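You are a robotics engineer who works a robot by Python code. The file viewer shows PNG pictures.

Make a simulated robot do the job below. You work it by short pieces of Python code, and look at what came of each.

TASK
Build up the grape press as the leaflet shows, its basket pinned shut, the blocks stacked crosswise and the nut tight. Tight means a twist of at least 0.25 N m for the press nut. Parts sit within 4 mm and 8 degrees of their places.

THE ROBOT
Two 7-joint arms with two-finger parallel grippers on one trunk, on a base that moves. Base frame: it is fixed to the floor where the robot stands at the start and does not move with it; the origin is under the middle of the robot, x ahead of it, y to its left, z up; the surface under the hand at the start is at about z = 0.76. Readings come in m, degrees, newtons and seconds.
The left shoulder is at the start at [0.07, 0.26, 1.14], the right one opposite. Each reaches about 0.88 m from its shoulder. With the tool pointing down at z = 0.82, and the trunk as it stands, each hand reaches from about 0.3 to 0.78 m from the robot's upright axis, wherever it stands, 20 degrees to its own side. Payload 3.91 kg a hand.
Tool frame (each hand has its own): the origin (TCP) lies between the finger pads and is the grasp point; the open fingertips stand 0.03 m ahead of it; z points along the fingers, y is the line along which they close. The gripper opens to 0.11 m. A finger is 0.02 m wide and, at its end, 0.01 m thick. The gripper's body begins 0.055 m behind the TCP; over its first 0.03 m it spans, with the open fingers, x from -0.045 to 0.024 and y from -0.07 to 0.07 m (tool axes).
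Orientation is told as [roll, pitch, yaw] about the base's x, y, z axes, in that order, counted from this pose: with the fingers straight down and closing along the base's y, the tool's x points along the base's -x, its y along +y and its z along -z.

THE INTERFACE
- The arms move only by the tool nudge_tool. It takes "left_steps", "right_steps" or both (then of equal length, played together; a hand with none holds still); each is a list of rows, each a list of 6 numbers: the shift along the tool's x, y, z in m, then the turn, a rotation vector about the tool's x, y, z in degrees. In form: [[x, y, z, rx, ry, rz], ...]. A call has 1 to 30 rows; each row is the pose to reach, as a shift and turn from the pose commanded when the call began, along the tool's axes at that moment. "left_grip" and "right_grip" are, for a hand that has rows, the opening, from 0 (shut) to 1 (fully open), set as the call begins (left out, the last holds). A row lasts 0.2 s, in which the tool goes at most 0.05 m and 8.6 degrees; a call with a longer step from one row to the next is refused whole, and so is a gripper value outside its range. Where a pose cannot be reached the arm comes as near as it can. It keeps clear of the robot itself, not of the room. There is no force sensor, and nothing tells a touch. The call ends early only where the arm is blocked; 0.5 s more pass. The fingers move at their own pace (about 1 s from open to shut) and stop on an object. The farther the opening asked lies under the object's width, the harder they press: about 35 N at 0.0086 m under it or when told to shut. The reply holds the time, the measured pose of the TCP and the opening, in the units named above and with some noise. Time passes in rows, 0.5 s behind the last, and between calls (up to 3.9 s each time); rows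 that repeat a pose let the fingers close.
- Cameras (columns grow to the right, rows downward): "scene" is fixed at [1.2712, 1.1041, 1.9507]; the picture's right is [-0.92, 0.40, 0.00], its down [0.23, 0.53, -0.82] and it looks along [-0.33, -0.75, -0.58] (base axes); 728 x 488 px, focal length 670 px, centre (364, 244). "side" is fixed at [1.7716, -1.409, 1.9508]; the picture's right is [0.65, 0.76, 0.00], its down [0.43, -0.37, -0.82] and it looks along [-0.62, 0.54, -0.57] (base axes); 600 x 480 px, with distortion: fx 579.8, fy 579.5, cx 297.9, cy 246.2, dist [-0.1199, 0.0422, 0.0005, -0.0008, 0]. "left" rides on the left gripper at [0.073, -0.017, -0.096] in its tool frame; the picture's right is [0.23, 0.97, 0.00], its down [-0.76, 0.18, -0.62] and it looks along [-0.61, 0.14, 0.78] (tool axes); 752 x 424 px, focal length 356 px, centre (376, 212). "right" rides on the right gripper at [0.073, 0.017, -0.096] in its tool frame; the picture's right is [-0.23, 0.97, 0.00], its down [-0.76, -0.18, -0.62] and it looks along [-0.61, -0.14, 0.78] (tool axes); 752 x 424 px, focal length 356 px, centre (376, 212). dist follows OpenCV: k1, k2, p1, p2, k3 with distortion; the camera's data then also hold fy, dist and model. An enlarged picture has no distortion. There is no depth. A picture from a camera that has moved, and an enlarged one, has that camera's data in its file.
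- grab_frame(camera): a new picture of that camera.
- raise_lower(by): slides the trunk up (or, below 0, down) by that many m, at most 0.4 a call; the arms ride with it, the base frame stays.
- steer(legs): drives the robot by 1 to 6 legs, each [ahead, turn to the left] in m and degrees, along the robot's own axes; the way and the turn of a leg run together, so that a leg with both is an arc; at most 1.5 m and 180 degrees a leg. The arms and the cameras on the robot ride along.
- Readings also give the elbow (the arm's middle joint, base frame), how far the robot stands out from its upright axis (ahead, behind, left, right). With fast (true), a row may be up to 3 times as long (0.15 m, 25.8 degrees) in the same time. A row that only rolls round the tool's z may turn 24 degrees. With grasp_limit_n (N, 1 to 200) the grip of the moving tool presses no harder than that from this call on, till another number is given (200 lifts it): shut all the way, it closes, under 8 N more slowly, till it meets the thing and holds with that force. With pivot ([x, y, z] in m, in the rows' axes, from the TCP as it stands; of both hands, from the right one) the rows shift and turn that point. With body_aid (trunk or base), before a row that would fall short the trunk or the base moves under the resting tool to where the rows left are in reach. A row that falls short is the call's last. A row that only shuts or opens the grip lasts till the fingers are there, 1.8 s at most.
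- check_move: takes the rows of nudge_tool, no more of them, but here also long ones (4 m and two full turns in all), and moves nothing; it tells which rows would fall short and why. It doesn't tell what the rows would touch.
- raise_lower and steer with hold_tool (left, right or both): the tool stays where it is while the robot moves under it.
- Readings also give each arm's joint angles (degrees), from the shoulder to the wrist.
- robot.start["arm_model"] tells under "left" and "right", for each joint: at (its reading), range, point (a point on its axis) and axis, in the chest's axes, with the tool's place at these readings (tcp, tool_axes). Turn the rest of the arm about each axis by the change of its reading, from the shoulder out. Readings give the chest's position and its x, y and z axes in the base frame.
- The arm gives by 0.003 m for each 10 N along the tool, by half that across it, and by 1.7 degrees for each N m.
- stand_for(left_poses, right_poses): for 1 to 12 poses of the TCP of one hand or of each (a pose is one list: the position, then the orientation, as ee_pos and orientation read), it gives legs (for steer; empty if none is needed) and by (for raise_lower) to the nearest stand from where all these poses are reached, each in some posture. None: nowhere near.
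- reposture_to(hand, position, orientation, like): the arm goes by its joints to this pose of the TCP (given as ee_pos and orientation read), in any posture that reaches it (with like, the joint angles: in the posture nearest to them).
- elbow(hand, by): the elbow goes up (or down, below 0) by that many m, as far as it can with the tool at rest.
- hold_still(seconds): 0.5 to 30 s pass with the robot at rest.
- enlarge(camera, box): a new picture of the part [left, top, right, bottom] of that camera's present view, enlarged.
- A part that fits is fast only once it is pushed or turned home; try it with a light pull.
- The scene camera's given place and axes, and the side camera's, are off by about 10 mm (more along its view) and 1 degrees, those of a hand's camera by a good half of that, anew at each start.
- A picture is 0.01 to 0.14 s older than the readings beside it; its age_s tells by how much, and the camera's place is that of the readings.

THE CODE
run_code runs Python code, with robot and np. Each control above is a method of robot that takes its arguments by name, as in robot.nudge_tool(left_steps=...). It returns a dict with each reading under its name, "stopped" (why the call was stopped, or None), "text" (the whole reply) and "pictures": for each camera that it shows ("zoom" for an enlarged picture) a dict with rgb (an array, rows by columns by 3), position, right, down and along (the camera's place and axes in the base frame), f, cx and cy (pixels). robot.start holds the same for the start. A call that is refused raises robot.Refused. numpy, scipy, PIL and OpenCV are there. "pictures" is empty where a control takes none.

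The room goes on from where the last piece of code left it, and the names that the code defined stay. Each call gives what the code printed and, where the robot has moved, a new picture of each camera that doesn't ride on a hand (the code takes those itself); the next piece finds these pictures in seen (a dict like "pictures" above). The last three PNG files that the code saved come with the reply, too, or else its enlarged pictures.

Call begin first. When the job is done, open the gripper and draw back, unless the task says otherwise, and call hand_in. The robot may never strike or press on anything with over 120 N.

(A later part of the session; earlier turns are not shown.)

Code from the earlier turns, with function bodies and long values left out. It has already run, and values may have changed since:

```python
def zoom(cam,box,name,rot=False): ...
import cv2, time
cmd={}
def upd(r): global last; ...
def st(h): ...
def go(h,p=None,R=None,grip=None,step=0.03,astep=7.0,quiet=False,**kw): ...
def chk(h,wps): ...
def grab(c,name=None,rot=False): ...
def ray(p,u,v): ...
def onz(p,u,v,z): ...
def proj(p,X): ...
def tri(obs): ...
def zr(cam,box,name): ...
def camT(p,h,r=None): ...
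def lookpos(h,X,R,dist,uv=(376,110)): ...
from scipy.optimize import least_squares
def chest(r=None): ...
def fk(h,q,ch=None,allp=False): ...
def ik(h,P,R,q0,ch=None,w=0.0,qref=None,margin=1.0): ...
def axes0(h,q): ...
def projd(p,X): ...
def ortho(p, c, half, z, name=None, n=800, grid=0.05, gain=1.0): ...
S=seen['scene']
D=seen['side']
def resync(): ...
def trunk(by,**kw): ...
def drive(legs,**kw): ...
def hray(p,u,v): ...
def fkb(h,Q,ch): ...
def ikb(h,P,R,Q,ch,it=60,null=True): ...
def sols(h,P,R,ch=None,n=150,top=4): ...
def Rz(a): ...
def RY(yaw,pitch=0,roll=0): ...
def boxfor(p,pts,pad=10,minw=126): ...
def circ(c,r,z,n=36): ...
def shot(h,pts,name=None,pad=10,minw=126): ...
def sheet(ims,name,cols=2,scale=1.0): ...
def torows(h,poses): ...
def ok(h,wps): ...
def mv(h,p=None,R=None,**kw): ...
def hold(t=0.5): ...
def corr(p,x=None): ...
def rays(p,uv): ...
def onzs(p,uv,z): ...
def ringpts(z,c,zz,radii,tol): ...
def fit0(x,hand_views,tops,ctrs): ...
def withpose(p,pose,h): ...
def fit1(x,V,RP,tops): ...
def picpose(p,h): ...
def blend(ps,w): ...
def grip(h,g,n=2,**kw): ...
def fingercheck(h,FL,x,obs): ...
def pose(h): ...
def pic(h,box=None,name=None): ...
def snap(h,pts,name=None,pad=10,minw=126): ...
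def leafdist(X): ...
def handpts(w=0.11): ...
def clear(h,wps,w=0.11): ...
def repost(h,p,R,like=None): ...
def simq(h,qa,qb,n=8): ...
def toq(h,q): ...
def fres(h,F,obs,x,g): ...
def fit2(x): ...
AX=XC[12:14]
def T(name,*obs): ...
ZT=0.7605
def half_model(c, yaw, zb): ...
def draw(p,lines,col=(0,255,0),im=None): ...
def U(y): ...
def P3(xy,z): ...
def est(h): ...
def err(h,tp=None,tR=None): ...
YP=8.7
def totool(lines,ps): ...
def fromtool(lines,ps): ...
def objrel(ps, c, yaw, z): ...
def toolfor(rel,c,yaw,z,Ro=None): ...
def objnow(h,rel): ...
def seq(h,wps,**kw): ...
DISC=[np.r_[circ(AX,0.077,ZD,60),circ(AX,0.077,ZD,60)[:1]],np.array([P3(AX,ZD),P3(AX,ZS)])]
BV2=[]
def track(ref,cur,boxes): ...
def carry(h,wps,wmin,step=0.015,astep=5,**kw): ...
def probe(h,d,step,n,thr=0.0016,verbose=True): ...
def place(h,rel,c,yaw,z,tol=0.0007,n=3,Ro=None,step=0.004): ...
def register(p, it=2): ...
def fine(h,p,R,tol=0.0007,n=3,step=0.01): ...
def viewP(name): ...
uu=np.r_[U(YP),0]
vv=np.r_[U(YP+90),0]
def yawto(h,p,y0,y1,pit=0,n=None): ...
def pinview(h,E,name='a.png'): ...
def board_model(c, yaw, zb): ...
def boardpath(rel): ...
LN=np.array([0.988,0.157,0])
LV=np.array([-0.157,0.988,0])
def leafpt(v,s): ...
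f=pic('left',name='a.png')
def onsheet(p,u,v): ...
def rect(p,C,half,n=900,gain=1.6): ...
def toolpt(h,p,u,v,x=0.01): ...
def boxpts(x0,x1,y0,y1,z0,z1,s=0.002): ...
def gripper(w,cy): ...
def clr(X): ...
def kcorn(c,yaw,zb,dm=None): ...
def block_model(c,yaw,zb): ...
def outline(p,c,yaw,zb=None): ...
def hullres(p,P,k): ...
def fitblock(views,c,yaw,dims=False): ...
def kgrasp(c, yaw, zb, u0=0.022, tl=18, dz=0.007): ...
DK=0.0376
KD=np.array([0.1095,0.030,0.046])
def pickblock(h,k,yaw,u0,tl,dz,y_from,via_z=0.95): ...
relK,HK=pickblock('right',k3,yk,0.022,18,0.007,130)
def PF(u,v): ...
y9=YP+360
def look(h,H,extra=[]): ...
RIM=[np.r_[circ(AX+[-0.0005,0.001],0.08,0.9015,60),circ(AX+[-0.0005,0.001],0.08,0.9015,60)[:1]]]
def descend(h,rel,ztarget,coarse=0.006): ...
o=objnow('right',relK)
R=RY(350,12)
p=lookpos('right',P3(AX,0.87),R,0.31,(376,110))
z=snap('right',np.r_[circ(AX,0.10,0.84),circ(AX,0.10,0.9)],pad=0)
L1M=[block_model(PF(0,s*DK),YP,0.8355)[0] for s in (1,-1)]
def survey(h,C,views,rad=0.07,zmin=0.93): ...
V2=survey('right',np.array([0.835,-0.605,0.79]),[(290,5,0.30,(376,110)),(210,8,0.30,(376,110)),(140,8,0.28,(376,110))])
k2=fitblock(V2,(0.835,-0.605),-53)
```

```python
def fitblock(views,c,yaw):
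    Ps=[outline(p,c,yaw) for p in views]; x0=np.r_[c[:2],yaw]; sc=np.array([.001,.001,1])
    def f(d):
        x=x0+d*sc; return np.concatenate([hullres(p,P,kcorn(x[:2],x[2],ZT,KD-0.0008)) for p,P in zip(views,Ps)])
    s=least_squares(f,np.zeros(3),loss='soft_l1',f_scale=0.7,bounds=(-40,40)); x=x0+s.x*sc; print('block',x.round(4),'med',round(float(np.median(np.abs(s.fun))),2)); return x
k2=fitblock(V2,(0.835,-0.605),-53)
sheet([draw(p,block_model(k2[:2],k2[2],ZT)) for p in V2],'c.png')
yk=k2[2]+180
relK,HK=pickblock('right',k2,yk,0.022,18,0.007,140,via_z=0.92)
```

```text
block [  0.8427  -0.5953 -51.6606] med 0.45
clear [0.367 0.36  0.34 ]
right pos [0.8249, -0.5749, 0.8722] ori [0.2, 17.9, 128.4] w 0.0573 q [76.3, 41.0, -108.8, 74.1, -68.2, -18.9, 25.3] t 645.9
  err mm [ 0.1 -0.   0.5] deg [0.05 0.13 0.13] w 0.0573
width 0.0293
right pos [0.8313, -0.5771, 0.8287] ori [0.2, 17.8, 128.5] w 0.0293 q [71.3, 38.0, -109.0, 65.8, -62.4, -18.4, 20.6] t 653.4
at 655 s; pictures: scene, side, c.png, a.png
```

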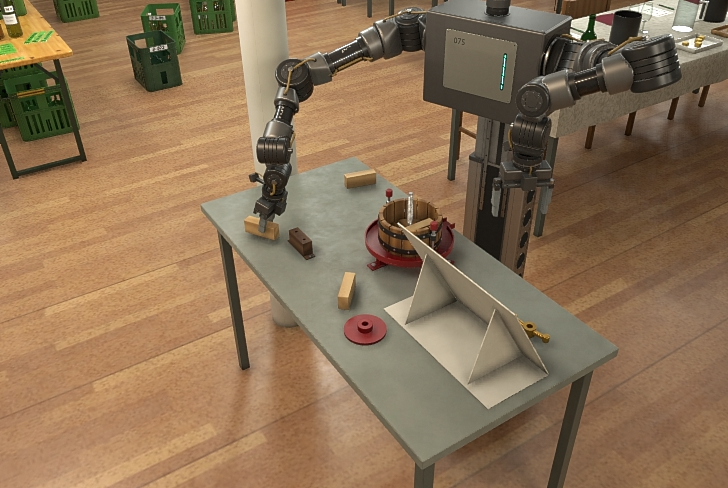

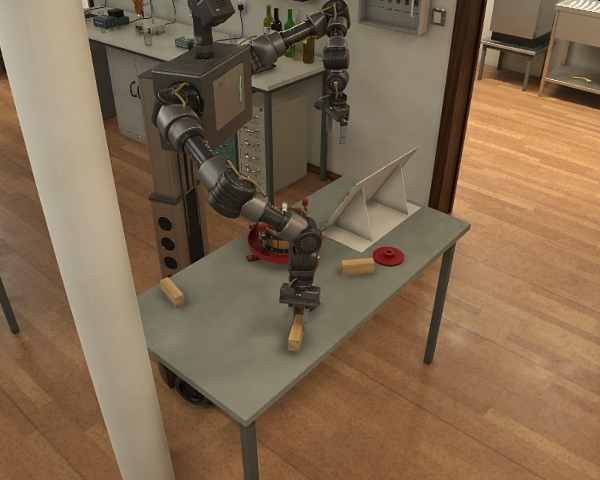

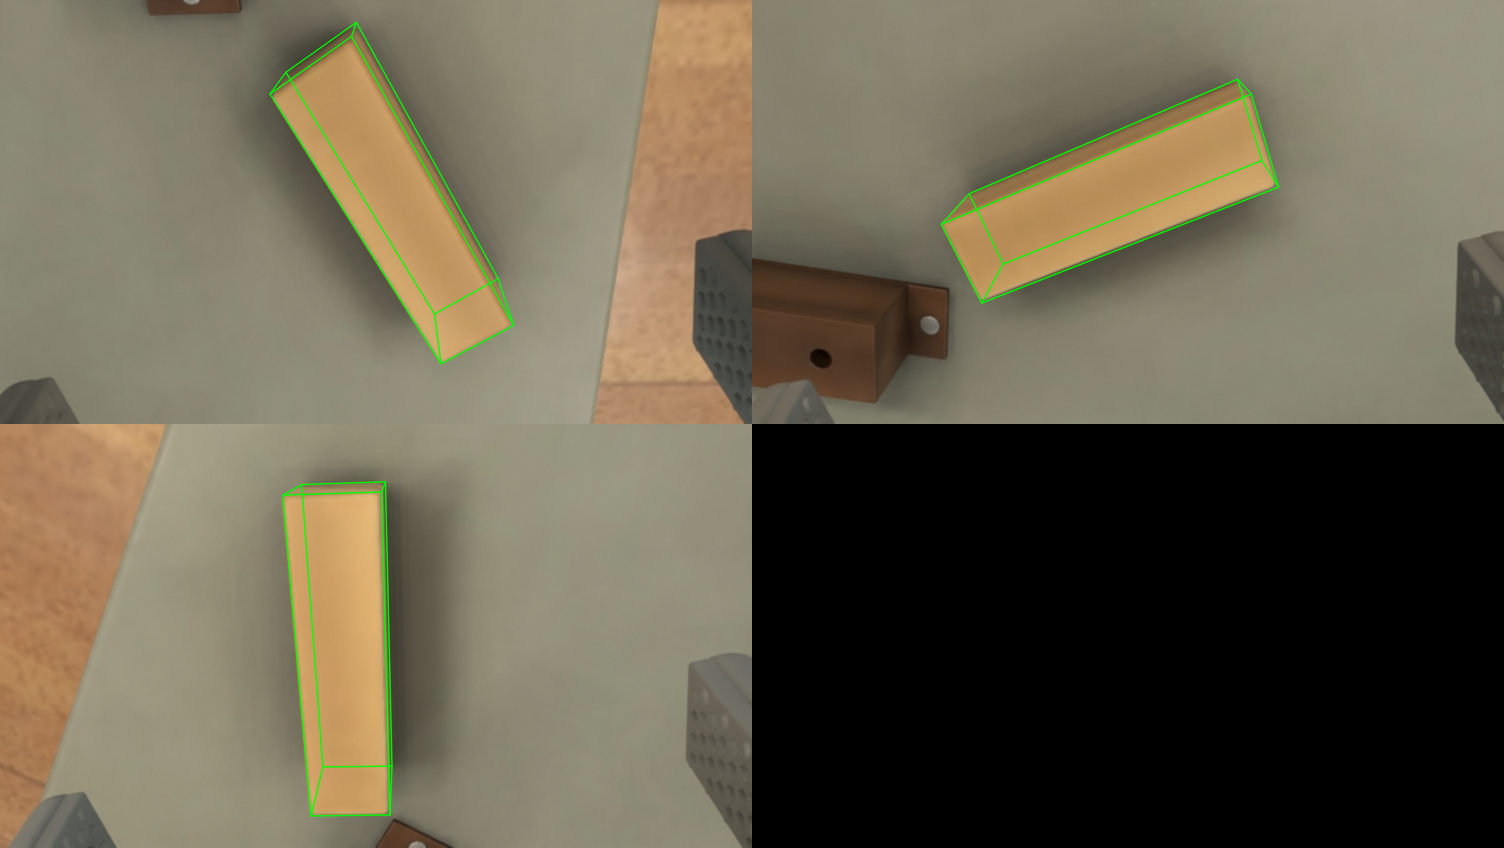

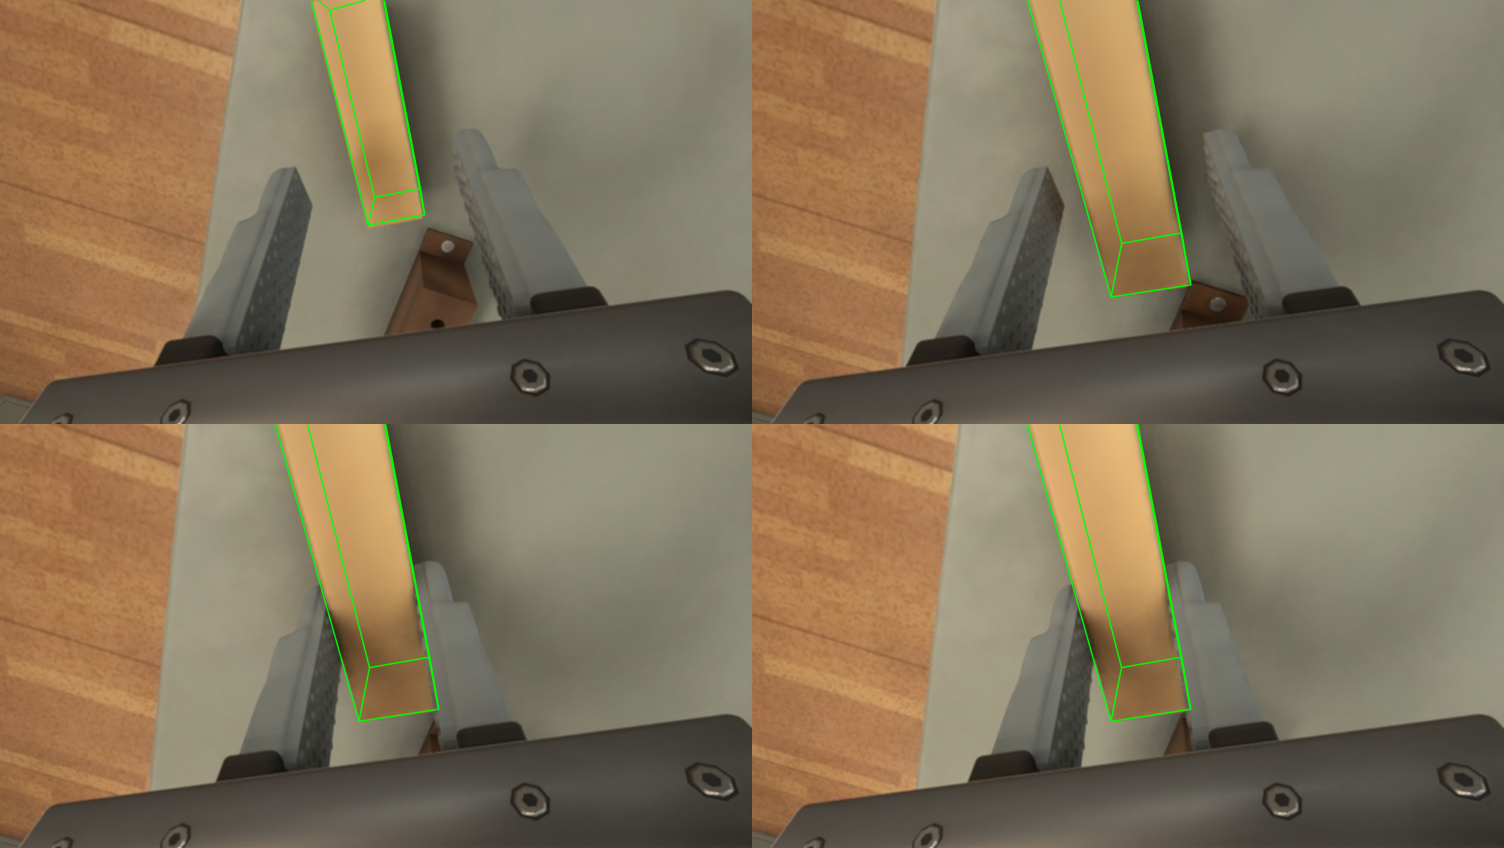

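```python
W=[toolfor(relK,k2[:2],yk,0.83),toolfor(relK,(0.78,-0.54),yk+60,0.835),toolfor(relK,(0.73,-0.47),yk+120,0.84),toolfor(relK,(0.70,-0.42),yk+180,0.86),toolfor(relK,PF(0.18,-0.06),y9,0.915),toolfor(relK,PF(0.04,-DK-0.002),y9,0.915),toolfor(relK,PF(0,-DK),y9,0.915),toolfor(relK,PF(0,-DK),y9,0.836)]
print(clear('right',W,0.03),ok('right',W))
carry('right',W[:-1],0.025,astep=6)
place('right',relK,PF(-0.0002,-0.0370),y9,0.907)
g=look('right',HK,RIM)
zoom('side',[245,170,345,270],'b.png')
```

```text
[0.103 0.381 0.006] True
right pos [0.496, -0.3573, 0.9699] ori [0.4, 18.0, 9.1] w 0.0293 q [100.4, 13.2, -128.1, 118.5, -44.7, 8.7, -151.1] t 669.9
obj [ 0.4767 -0.3597  0.906 ] [0.26 0.13 8.8 ] err [ 0.3  1.1 -1. ]
at 674 s; pictures: scene, side, a.png, b.png
```

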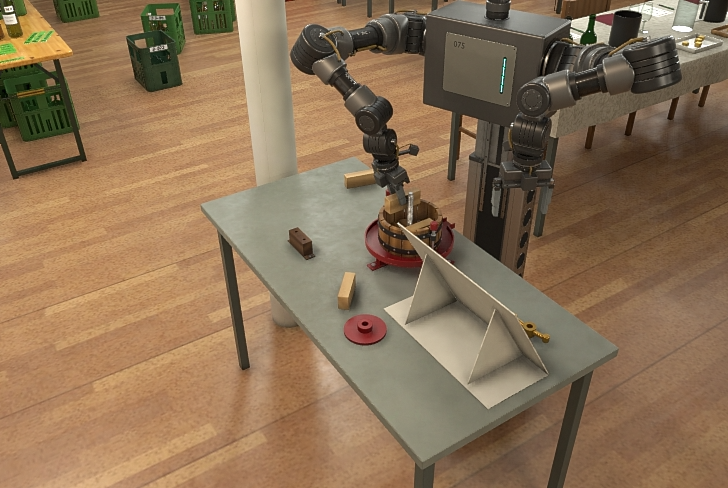

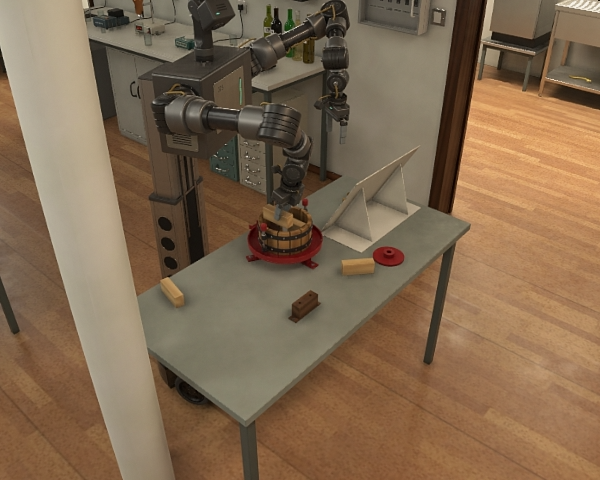

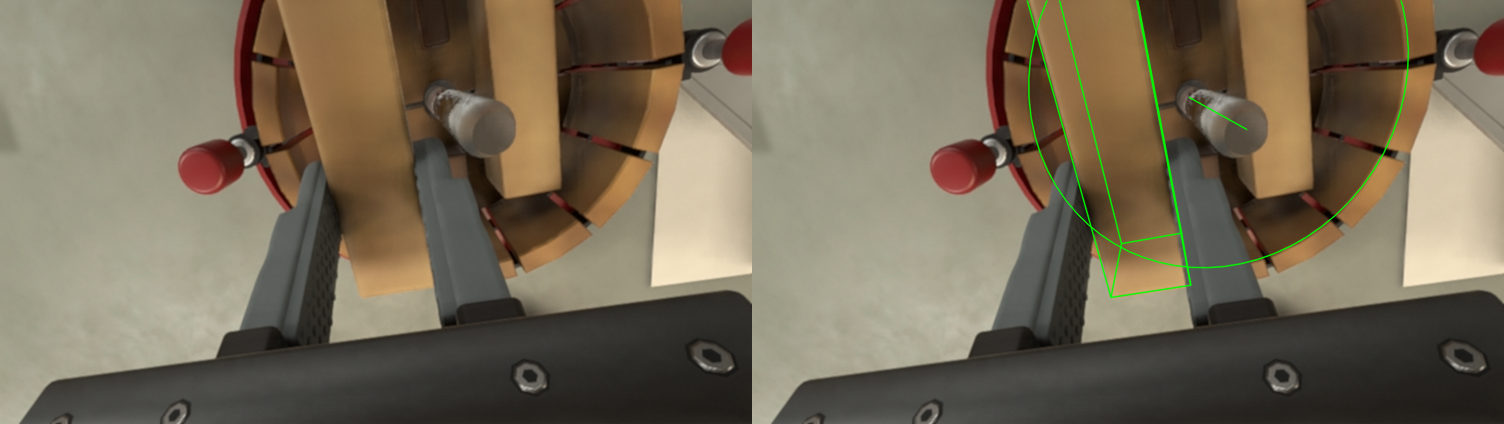

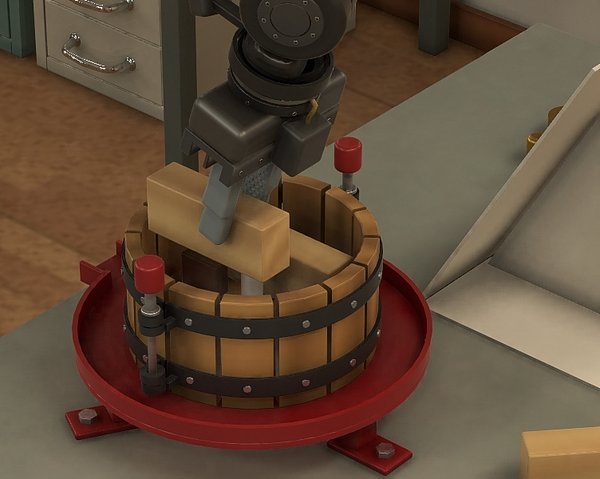

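```python
descend('right',relK,0.835)
g=look('right',HK,RIM)
```

```text
cmd [ 0.4995 -0.3579  0.9541] err [-1.3  1.4 -0.4] [0.2  0.23 0.04] 0.0293
  cmd [ 0.4995 -0.3579  0.9478] err [-0.3  2.5 -0.4] [0.32 0.15 0.12] 0.0293
  cmd [ 0.4995 -0.3579  0.9415] err [-0.9  1.5 -0.8] [0.32 0.17 0.09] 0.0293
  cmd [ 0.4995 -0.3579  0.9353] err [-2.4  1.2 -0.4] [0.33 0.16 0.08] 0.0293
  cmd [ 0.4995 -0.3579  0.929 ] err [-1.   0.5 -0.4] [0.3  0.18 0.1 ] 0.0293
  cmd [ 0.4995 -0.3579  0.9227] err [-1.6  0.3 -0.6] [0.3  0.18 0.08] 0.0293
  cmd [ 0.4995 -0.3579  0.9165] err [-1.6  0.9  0. ] [0.28 0.15 0.1 ] 0.0293
  cmd [ 0.4995 -0.3579  0.9102] err [-1.8  1.2  0.6] [0.29 0.16 0.09] 0.0293
  cmd [ 0.4995 -0.3579  0.9039] err [-1.3  1.4 -0. ] [0.3  0.15 0.11] 0.0293
  cmd [ 0.4995 -0.3579  0.8976] err [-1.2  1.5  0.1] [0.23 0.22 0.11] 0.0293
  cmd [ 0.4995 -0.3579  0.8914] err [-0.5  0.8 -0.5] [0.27 0.16 0.04] 0.0293
  cmd [ 0.4995 -0.3579  0.8901] err [-1.5  1.6 -1. ] [0.24 0.16 0.06] 0.0293
  cmd [ 0.4995 -0.3579  0.8888] err [-1.3  1.5 -0.5] [ 0.23  0.17 -0.01] 0.0293
  cmd [ 0.4995 -0.3579  0.8875] err [-1.1  1.3 -0.1] [0.24 0.17 0.06] 0.0293
  cmd [ 0.4995 -0.3579  0.8862] err [-1.4  1.6  0.8] [0.17 0.12 0.  ] 0.0293
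  cmd [ 0.4995 -0.3579  0.8849] err [-1.3  1.7  2.4] [-0.06  0.13  0.04] 0.0293
True (array([ 0.47650129, -0.35956402,  0.83395594]), array([-0.03674541,  0.13348286,  8.73678872])) uv [ 1.00e-04 -3.58e-02  8.34e-01]
at 684 s; pictures: scene, side, a.png
```

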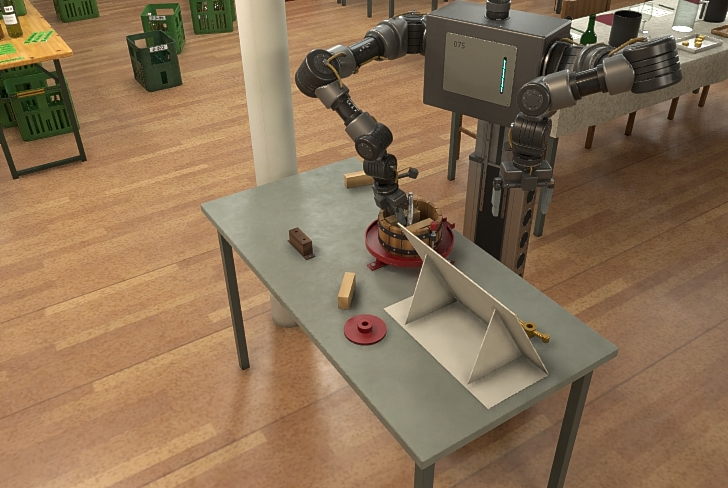

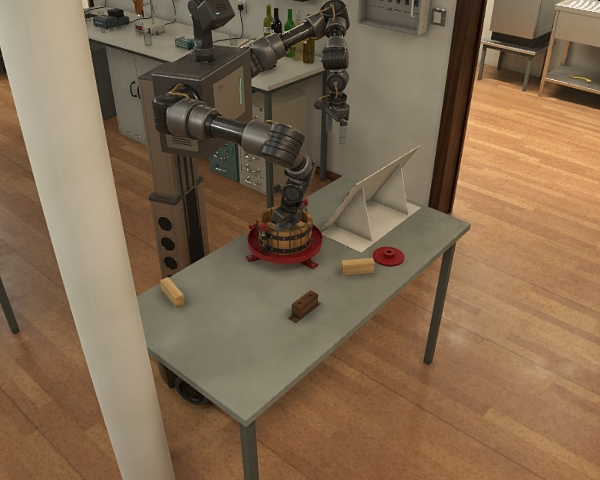

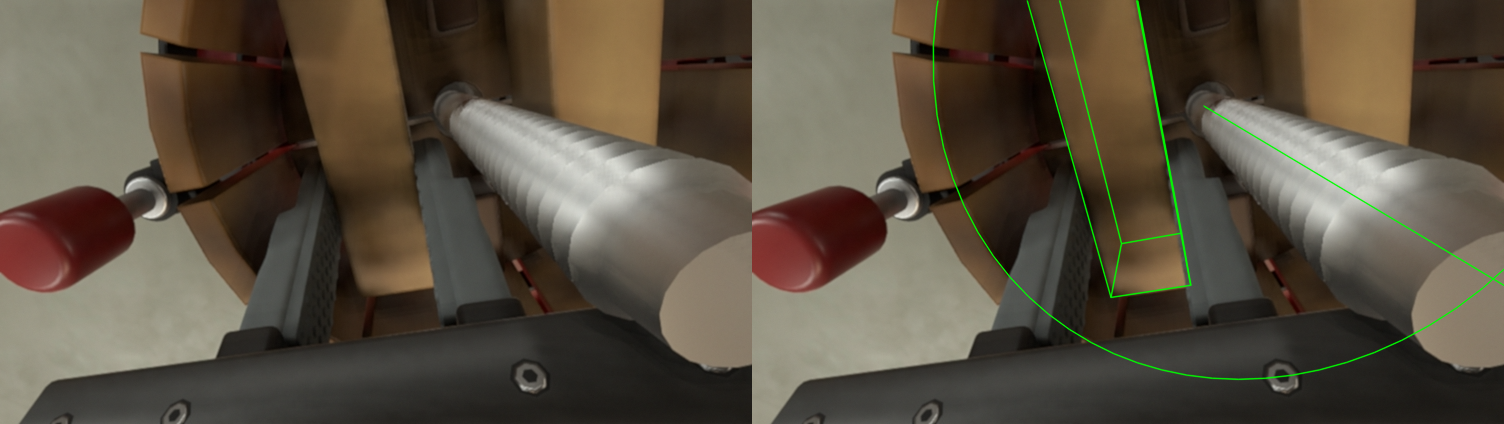

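```python
go('right',cmd['right'][0]+[0,0,0.0035],quiet=True)
go('right',cmd['right'][0]-0.0016*vv+0.0003*uu,step=0.0008,quiet=True)
go('right',cmd['right'][0]-[0,0,0.0020],quiet=True); hold(); o=objnow('right',relK); print((Rz(-YP)@(o[0]-P3(AX,0))).round(4))
print(grip('right',0.32,4))
mv('right',cmd['right'][0]+[0,0,0.035],step=0.005)
mv('right',cmd['right'][0]+[0,0,0.10],step=0.015)
R=RY(350,12); p=lookpos('right',P3(AX,0.87),R,0.31,(376,110)); mv('right',p,R,grip=1); hold()
z=snap('right',np.r_[circ(AX,0.10,0.84),circ(AX,0.10,0.9)],pad=0)
sheet([z,draw(z,L1M+RIM+DISC[1:])],'a.png')
# rough places of the last two blocks from earlier pictures
print(onz(f,62,115,ZT+0.046),onz(f,30,72,ZT+0.046),onz(f,80,165,ZT+0.046))
print(onz(BV2[1][1],510,290,ZT+0.046),onz(BV2[1][1],500,392,ZT+0.046))
```

```text
[-3.000e-04 -3.650e-02  8.338e-01]
0.0353
right pos [0.498, -0.3582, 0.9215] ori [0.1, 18.0, 8.9] w 0.0353 q [95.4, 11.9, -130.8, 114.1, -43.2, 6.0, -154.3] t 689.5
right pos [0.4992, -0.3579, 1.022] ori [0.2, 18.0, 9.0] w 0.0353 q [108.0, 14.9, -124.9, 122.8, -45.9, 14.7, -147.2] t 691.3
right pos [0.4688, -0.3133, 1.0642] ori [0.2, 12.3, -10.0] w 0.1099 q [112.7, 9.2, -117.1, 126.3, -47.6, 10.7, -117.1] t 692.4
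[ 0.70476375 -0.21408282  0.8065    ] [ 0.68769118 -0.25482823  0.8065    ] [ 0.74694552 -0.16946453  0.8065    ]
[ 0.49077811 -0.75613163  0.8065    ] [ 0.38005829 -0.758571    0.8065    ]
at 693 s; pictures: scene, side, a.png
```

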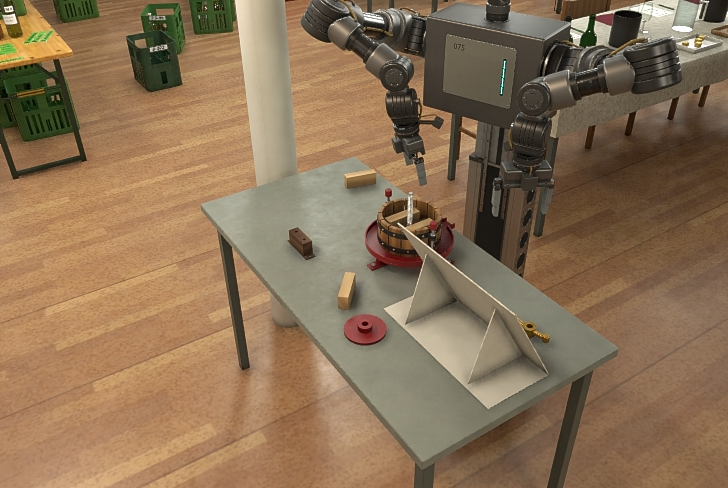

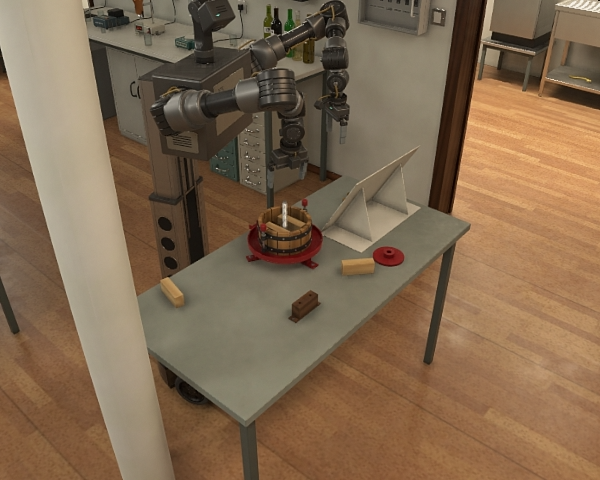

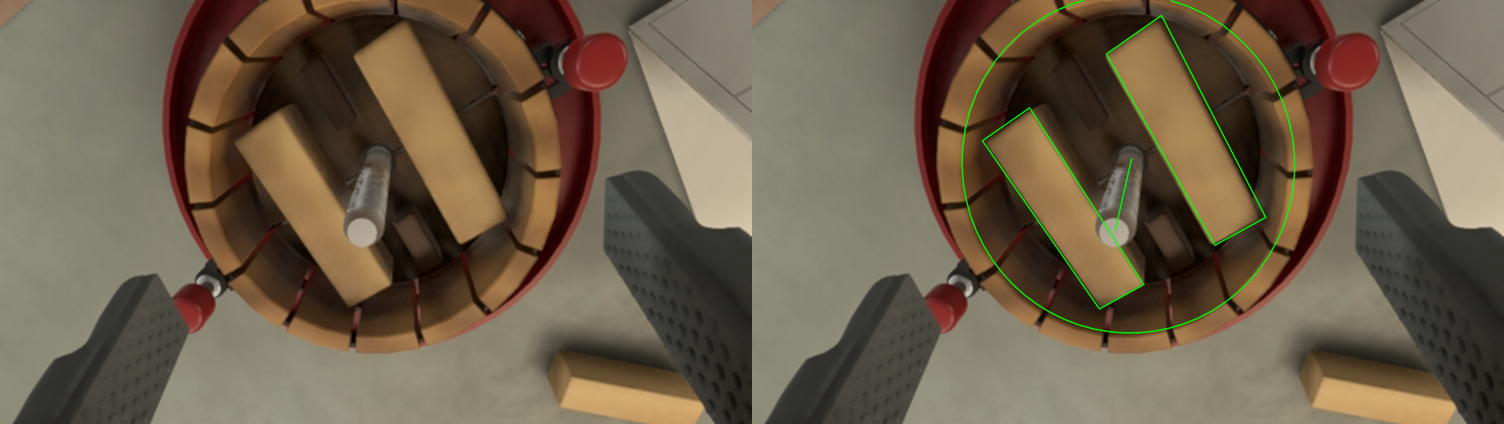

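```python
def topview(h,yaw,pit=12,zc=0.89,dist=0.31):
    R=RY(yaw,pit); p=lookpos(h,P3(AX,zc),R,dist,(376,125)); mv(h,p,R,astep=8); hold()
    return snap(h,np.r_[circ(AX,0.118,0.88),circ(AX,0.118,0.92)],pad=0)
def orthoP(p,z,half=0.125,n=700,lines=[]):
    # press-frame top view: up=+u, left=+v
    s=(np.arange(n)+.5-n/2)*2*half/n; Vv,Uu=np.meshgrid(-s,-s)
    X=P3(AX,z)+Uu.reshape(-1,1)*uu+Vv.reshape(-1,1)*vv; uv=projd(p,X)-.5
    im=cv2.remap(p['rgb'],uv[:,0].reshape(n,n).astype('f4'),uv[:,1].reshape(n,n).astype('f4'),cv2.INTER_CUBIC)
    im=np.clip(255*(im/255.)**(1/1.3),0,255).astype('u1')
    for l in lines:
        d=l-P3(AX,0); q=np.c_[n/2-(d@vv)*n/2/half,n/2-(d@uu)*n/2/half]-.5
        cv2.polylines(im,[np.round(q*16).astype(np.int32)],False,(0,255,0),1,cv2.LINE_AA,4)
    return im
def cc(c,r,z): k=circ(c,r,z,72); return np.r_[k,k[:1]]
TV=[topview('right',y) for y in (290,200,110)]
Ls=[cc(AX,0.080,0),cc(AX,0.092,0),np.array([P3(PF(0,-0.12),0),P3(PF(0,0.12),0)])]
sheet([orthoP(p,0.9015,lines=Ls) for p in TV]+[orthoP(TV[1],0.8815,lines=L1M)],'a.png')
```

```text
right pos [0.4768, -0.3053, 1.0827] ori [-0.2, 12.0, -70.1] w 0.1099 q [115.5, 10.0, -115.3, 132.6, -48.7, -1.5, -53.0] t 695.0
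right pos [0.487, -0.3284, 1.0832] ori [-0.2, 12.1, -160.1] w 0.1099 q [123.1, -2.8, -119.5, 137.1, -55.0, -4.9, 50.5] t 698.2
right pos [0.4636, -0.3423, 1.083] ori [0.0, 12.1, 109.7] w 0.1099 q [122.7, -6.0, -119.0, 129.3, -54.0, 16.0, 136.2] t 701.5
at 702 s; pictures: scene, side, a.png
```

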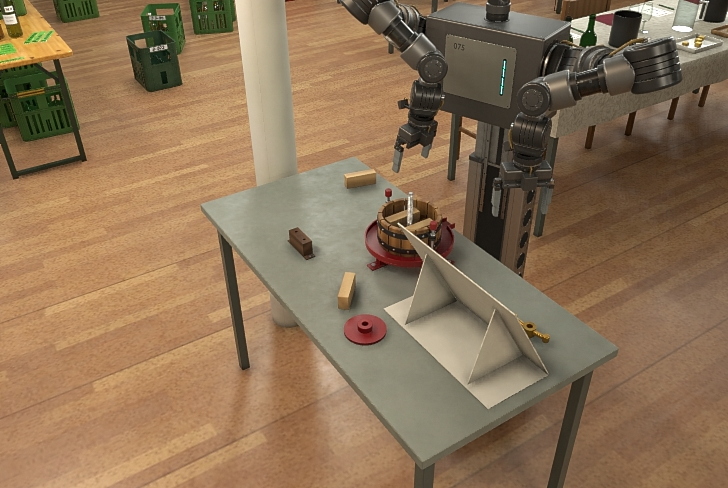

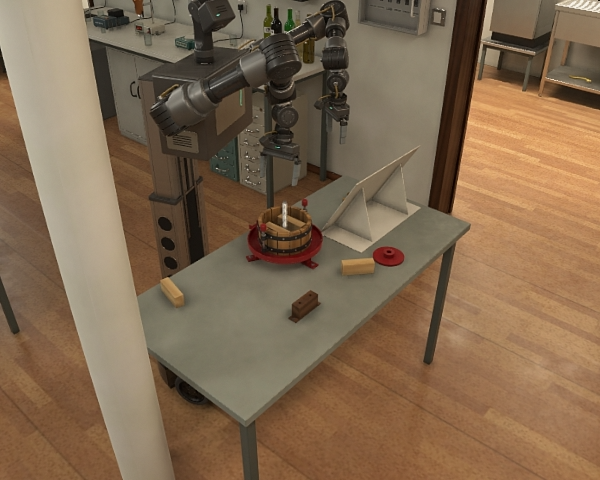

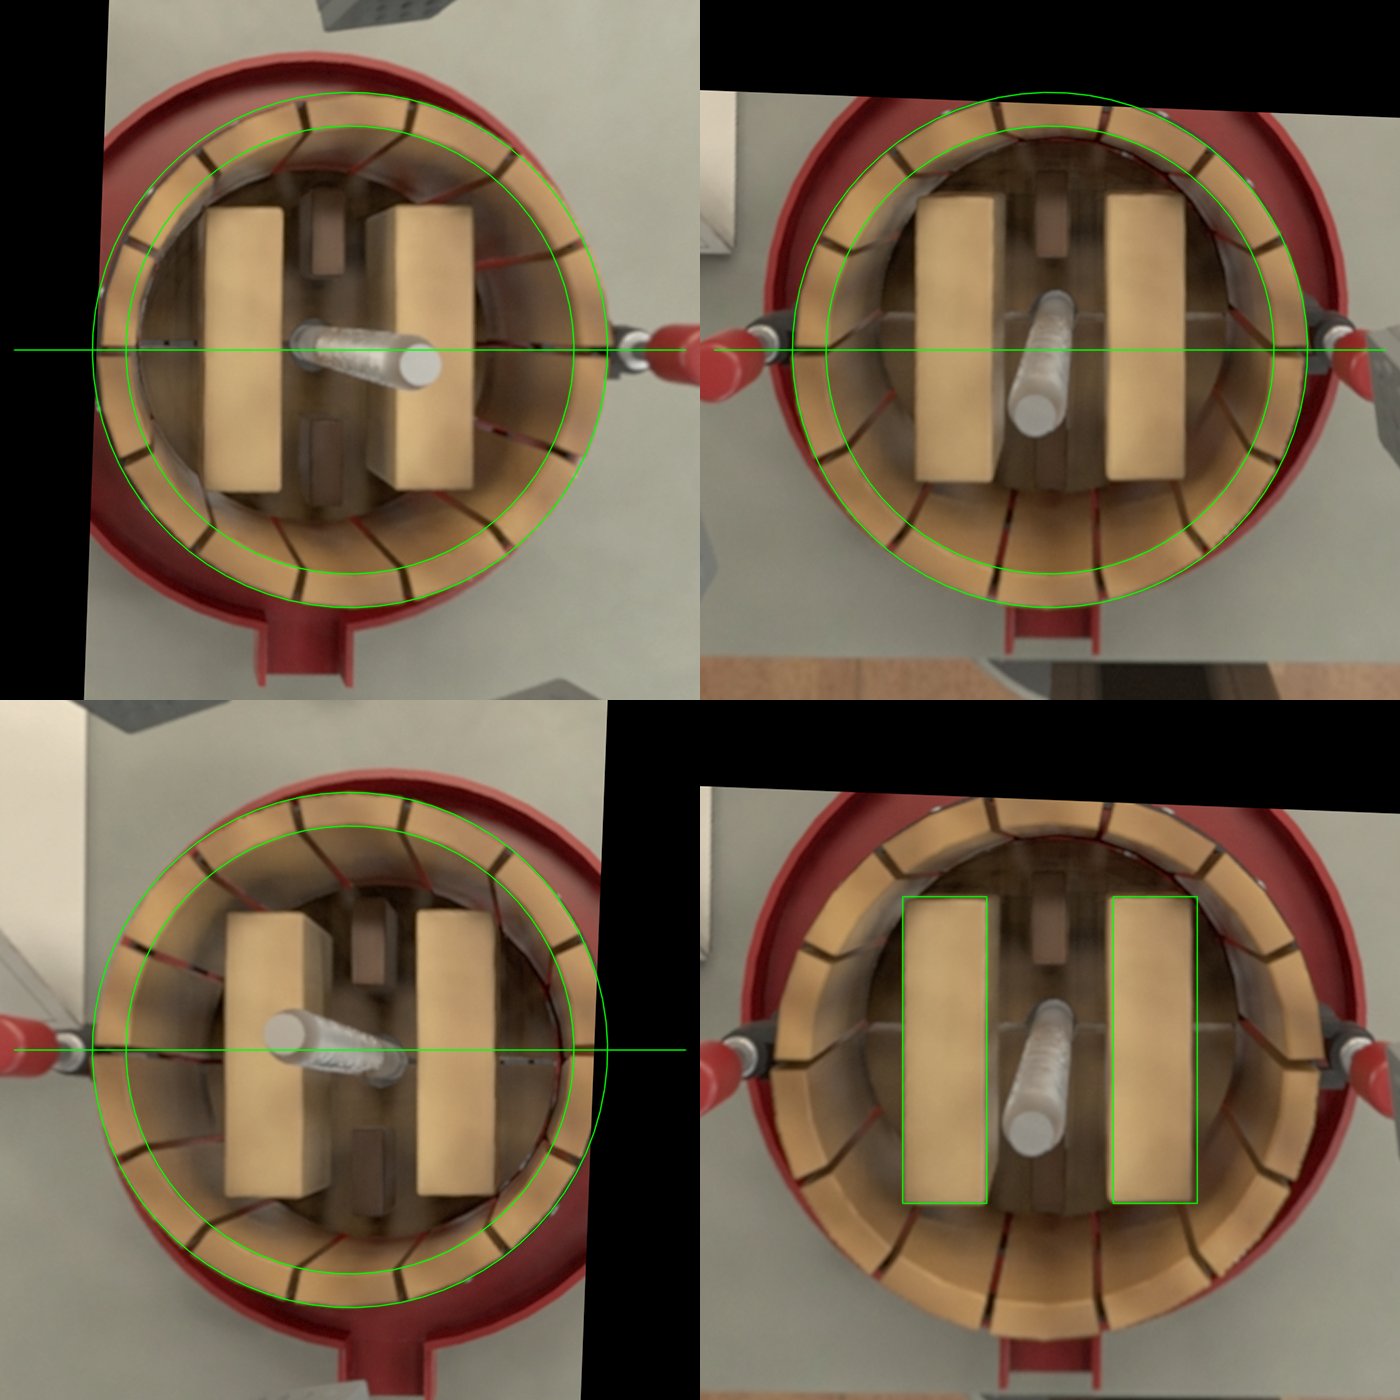

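```python
mv('right',[0.66,-0.40,1.08],RY(150,5),astep=8)
V4=survey('right',np.array([0.72,-0.21,0.79]),[(150,5,0.32,(376,110)),(200,5,0.32,(376,110)),(245,5,0.33,(376,110))],zmin=0.97)
sheet(V4,'b.png')
k4=fitblock(V4,(0.718,-0.212),55)
sheet([draw(p,block_model(k4[:2],k4[2],ZT)) for p in V4],'b.png')
```

```text
right pos [0.6578, -0.3991, 1.0806] ori [-0.1, 4.9, 149.9] w 0.1099 q [117.4, 24.5, -125.8, 117.0, -62.2, 9.1, 55.4] t 703.9
[ 0.74  -0.234  0.993] [0.091 0.55  0.199]
right pos [0.7391, -0.2313, 0.994] ori [-0.1, 4.9, 149.8] w 0.1099 q [99.2, -0.5, -128.8, 63.5, -60.9, 20.7, 35.1] t 706.7
[ 0.751 -0.21   0.993] [0.058 0.705 0.207]
right pos [0.7483, -0.2083, 0.9938] ori [0.0, 4.9, -160.0] w 0.1099 q [98.6, -1.6, -129.5, 59.8, -56.8, 21.8, -15.2] t 709.6
[ 0.744 -0.186  1.002] [0.05  0.714 0.227]
right pos [0.7414, -0.1856, 1.003] ori [0.1, 4.9, -115.1] w 0.1099 q [98.5, -3.1, -128.3, 56.2, -55.9, 25.5, -61.0] t 712.5
block [ 0.7213 -0.2133 55.6327] med 0.49
at 713 s; pictures: scene, side, b.png
```

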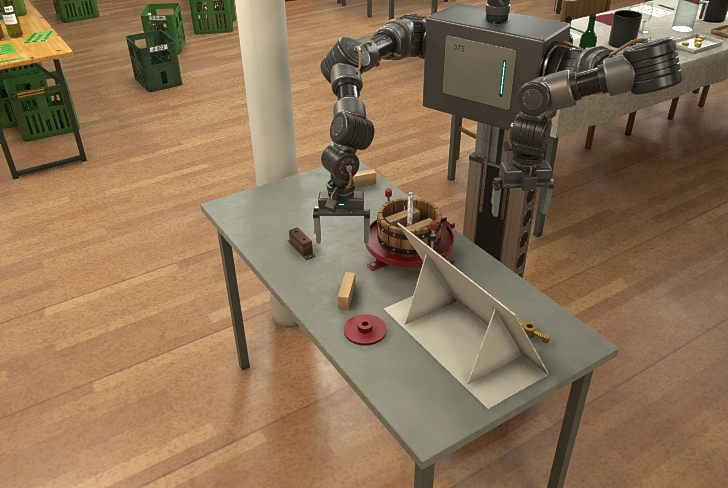

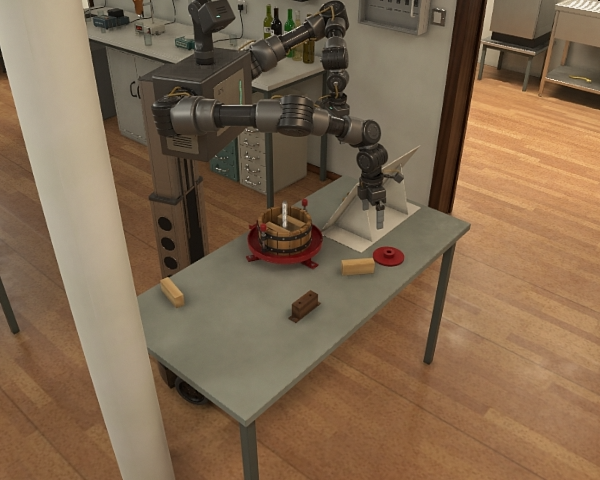

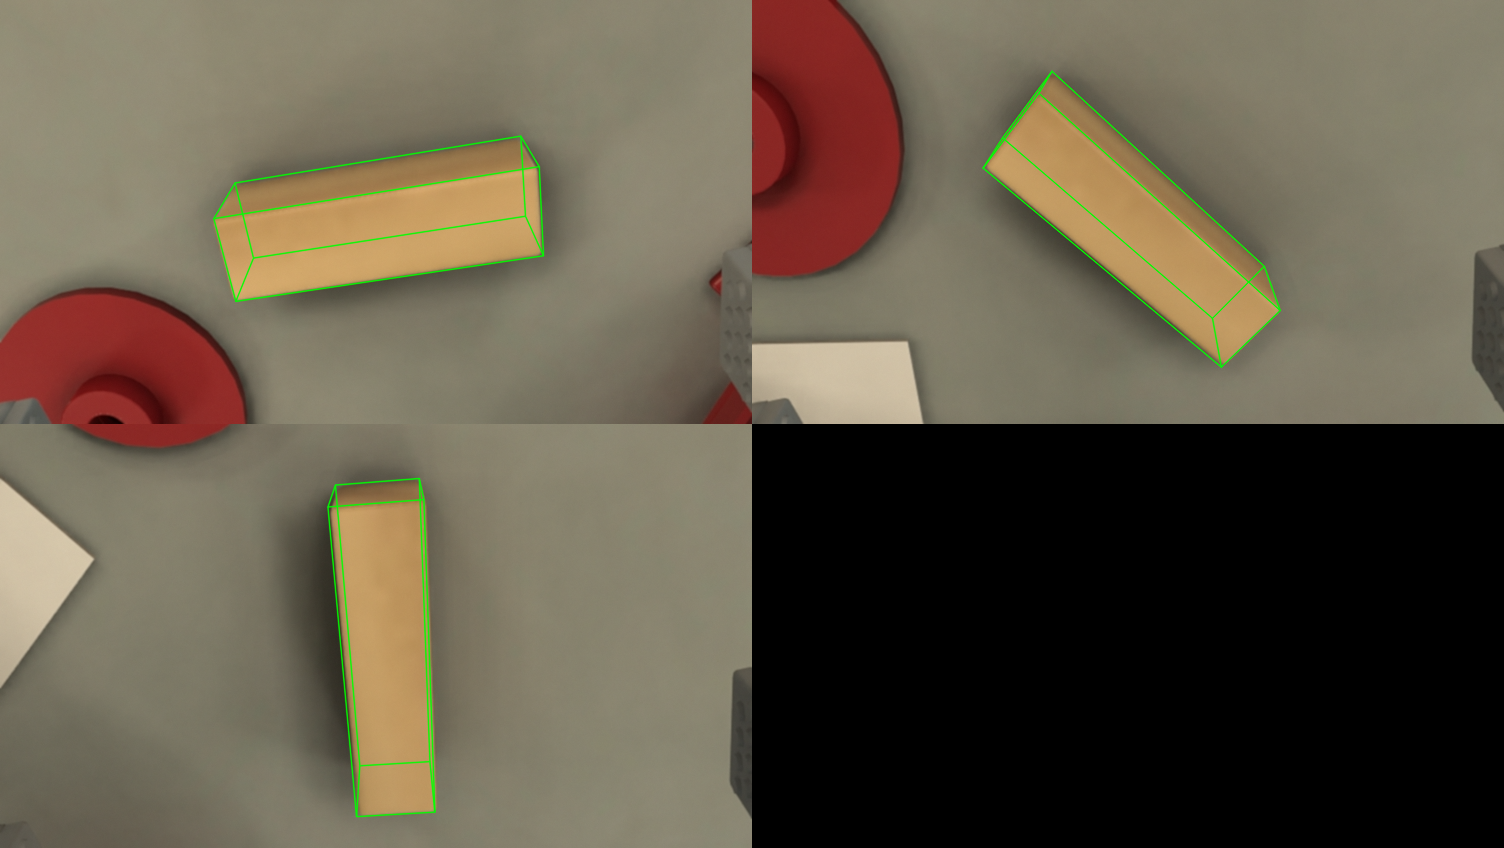

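```python
yk=k4[2]+180
relK,HK=pickblock('right',k4,yk,0.024,0,0.005,245,via_z=0.95)
y27=YP+270
W=[toolfor(relK,k4[:2]+[0,-0.03],yk,0.82),toolfor(relK,(0.68,-0.31),y27,0.88),toolfor(relK,PF(0.14,-0.01),y27,0.915),toolfor(relK,PF(DK,-0.0005),y27,0.915),toolfor(relK,PF(DK,0),y27,0.881)]
print(clear('right',W,0.03),ok('right',W))
carry('right',W[:-1],0.025)
place('right',relK,PF(DK-0.0003,-0.0004),y27,0.907)
g=pic('right'); sheet([g,draw(g,fromtool(HK,g['pose'])+DISC[1:]+RIM)],'c.png')
zoom('side',[245,170,345,270],'b.png')
```

```text
clear [0.015 0.701 0.17 ]
Traceback (most recent call last):
  File "code104", line 3, in <module>
    relK,HK=pickblock('right',k4,yk,0.024,0,0.005,245,via_z=0.95)
            ~~~~~~~~~^^^^^^^^^^^^^^^^^^^^^^^^^^^^^^^^^^^^^^^^^^^^
  File "code93", line 10, in pickblock
    if c.min()<0.02: raise RuntimeError('tight')
                     ^^^^^^^^^^^^^^^^^^^^^^^^^^^
RuntimeError: tight
at 713 s; pictures: none, as the robot has not moved
```

```python
pb=tri([(S,407,323),(D,372,241)]); print(pb, pb[0]@LN,pb[0]@LV)
def leafdist(X):
    u=X[:,:2]@LN[:2]; v=X[:,:2]@LV[:2]; P=np.c_[u,X[:,2]]
    a=np.array([0.435,0.76]); b=np.array([0.583,1.024]); c=np.array([0.635,0.76])
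    def seg(a,b):
        s=np.clip((P-a)@(b-a)/((b-a)@(b-a)),0,1); return np.linalg.norm(P-a-s[:,None]*(b-a),axis=1)
    dv=lambda lo: np.maximum(np.maximum(lo-v,v-0.2),0)
    return np.minimum(np.hypot(seg(a,b),dv(-0.265)),np.hypot(seg(b,c),dv(-0.19)))
relK,HK=pickblock('right',k4,yk,0.024,0,0.005,245,via_z=0.95)
y27=YP+270
W=[toolfor(relK,k4[:2]+[0,-0.03],yk,0.82),toolfor(relK,(0.68,-0.31),y27,0.88),toolfor(relK,PF(0.14,-0.01),y27,0.915),toolfor(relK,PF(DK,-0.0005),y27,0.915),toolfor(relK,PF(DK,0),y27,0.881)]
c=clear('right',W,0.03); print(c,ok('right',W))
```

```text
(array([ 0.62876725, -0.06598955,  0.76497026]), [0.0044, 0.0044]) 0.6108616834745774 -0.16391413615527206
clear [0.037 0.701 0.17 ]
right pos [0.706, -0.233, 0.869] ori [0.2, 0.0, -124.6] w 0.0569 q [84.1, -0.5, -125.6, 56.7, -56.4, 13.2, -54.1] t 715.5
  err mm [-0.4  0.4 -1.7] deg [-0.09 -0.16 -0.27] w 0.0569
width 0.0289
right pos [0.7082, -0.2332, 0.8266] ori [0.1, -0.1, -124.7] w 0.0289 q [77.7, -3.2, -125.8, 46.4, -55.4, 13.3, -59.4] t 722.5
[0.062 0.623 0.005] True
at 724 s; pictures: scene, side, a.png
```

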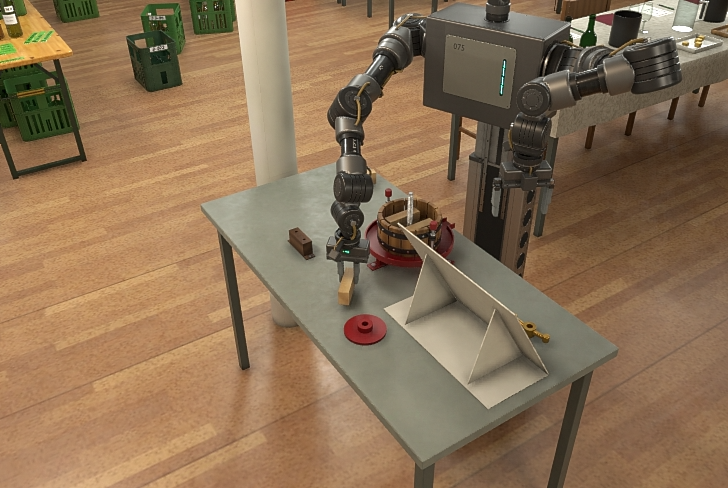

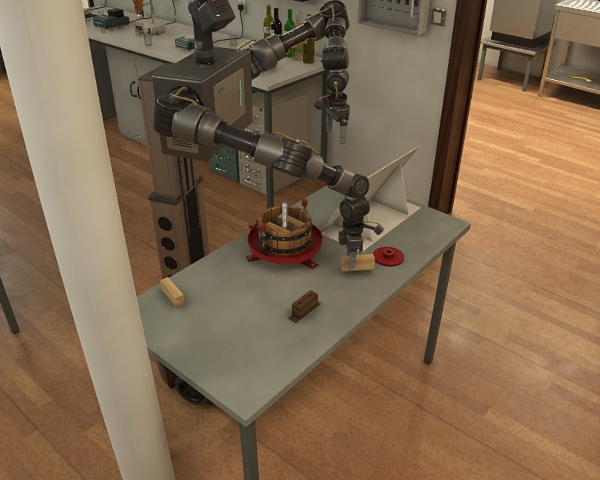

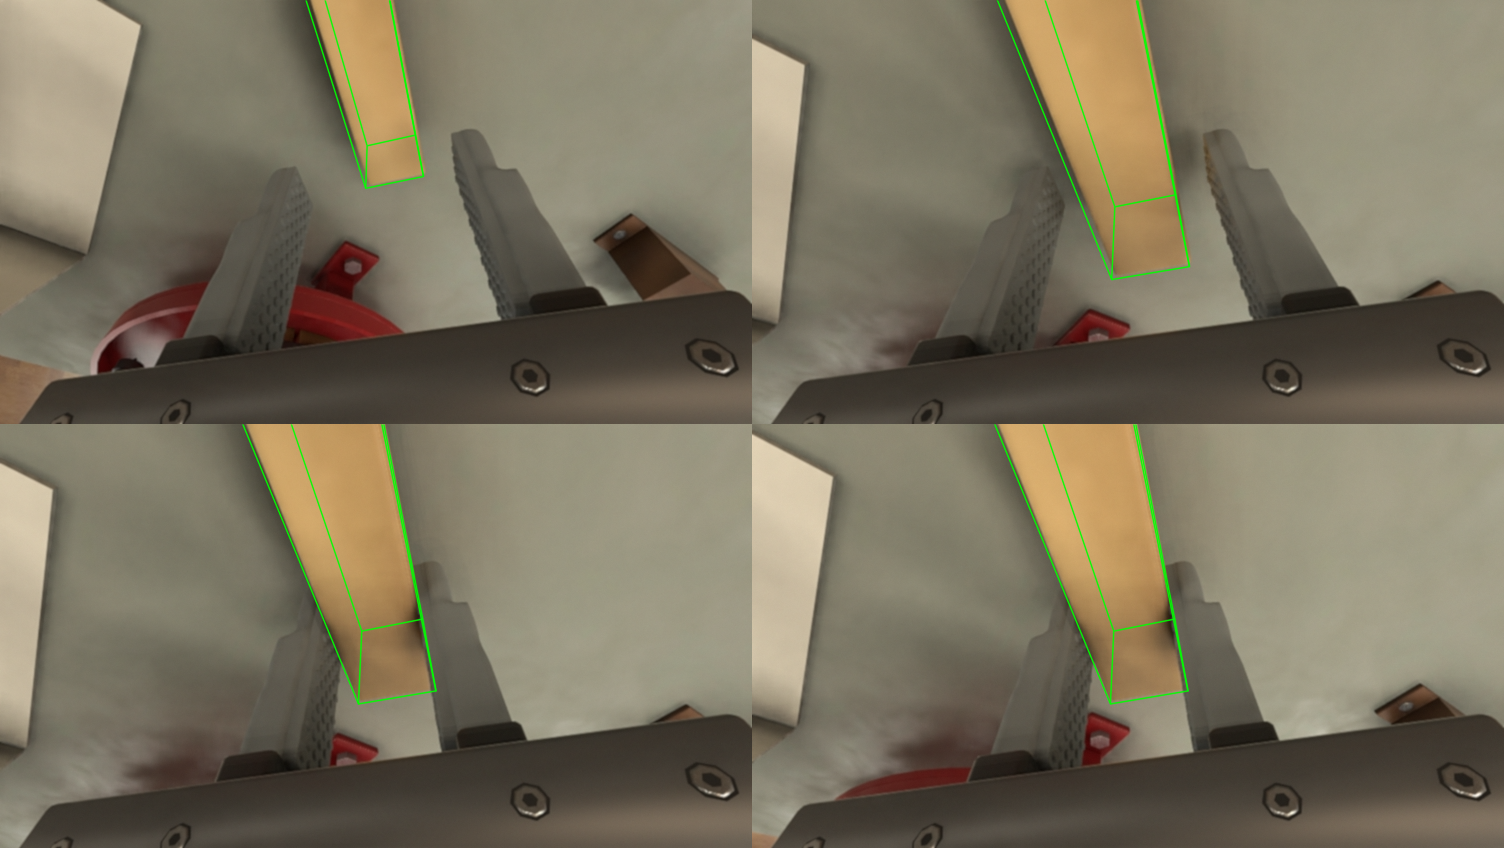

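```python
carry('right',W[:-1],0.025)
place('right',relK,PF(DK-0.0002,-0.0004),y27,0.907)
g=look('right',HK,RIM)
zoom('side',[245,170,345,270],'b.png')
```

```text
right pos [0.5109, -0.3403, 0.9633] ori [0.2, -0.1, -81.7] w 0.0289 q [97.2, 8.7, -119.7, 123.0, -62.0, -9.2, -49.9] t 731.0
obj [ 0.506  -0.3193  0.9081] [ 6.000e-02 -1.000e-01 -8.144e+01] err [-2.1 -0.4  1.1]
at 735 s; pictures: scene, side, a.png, b.png
```

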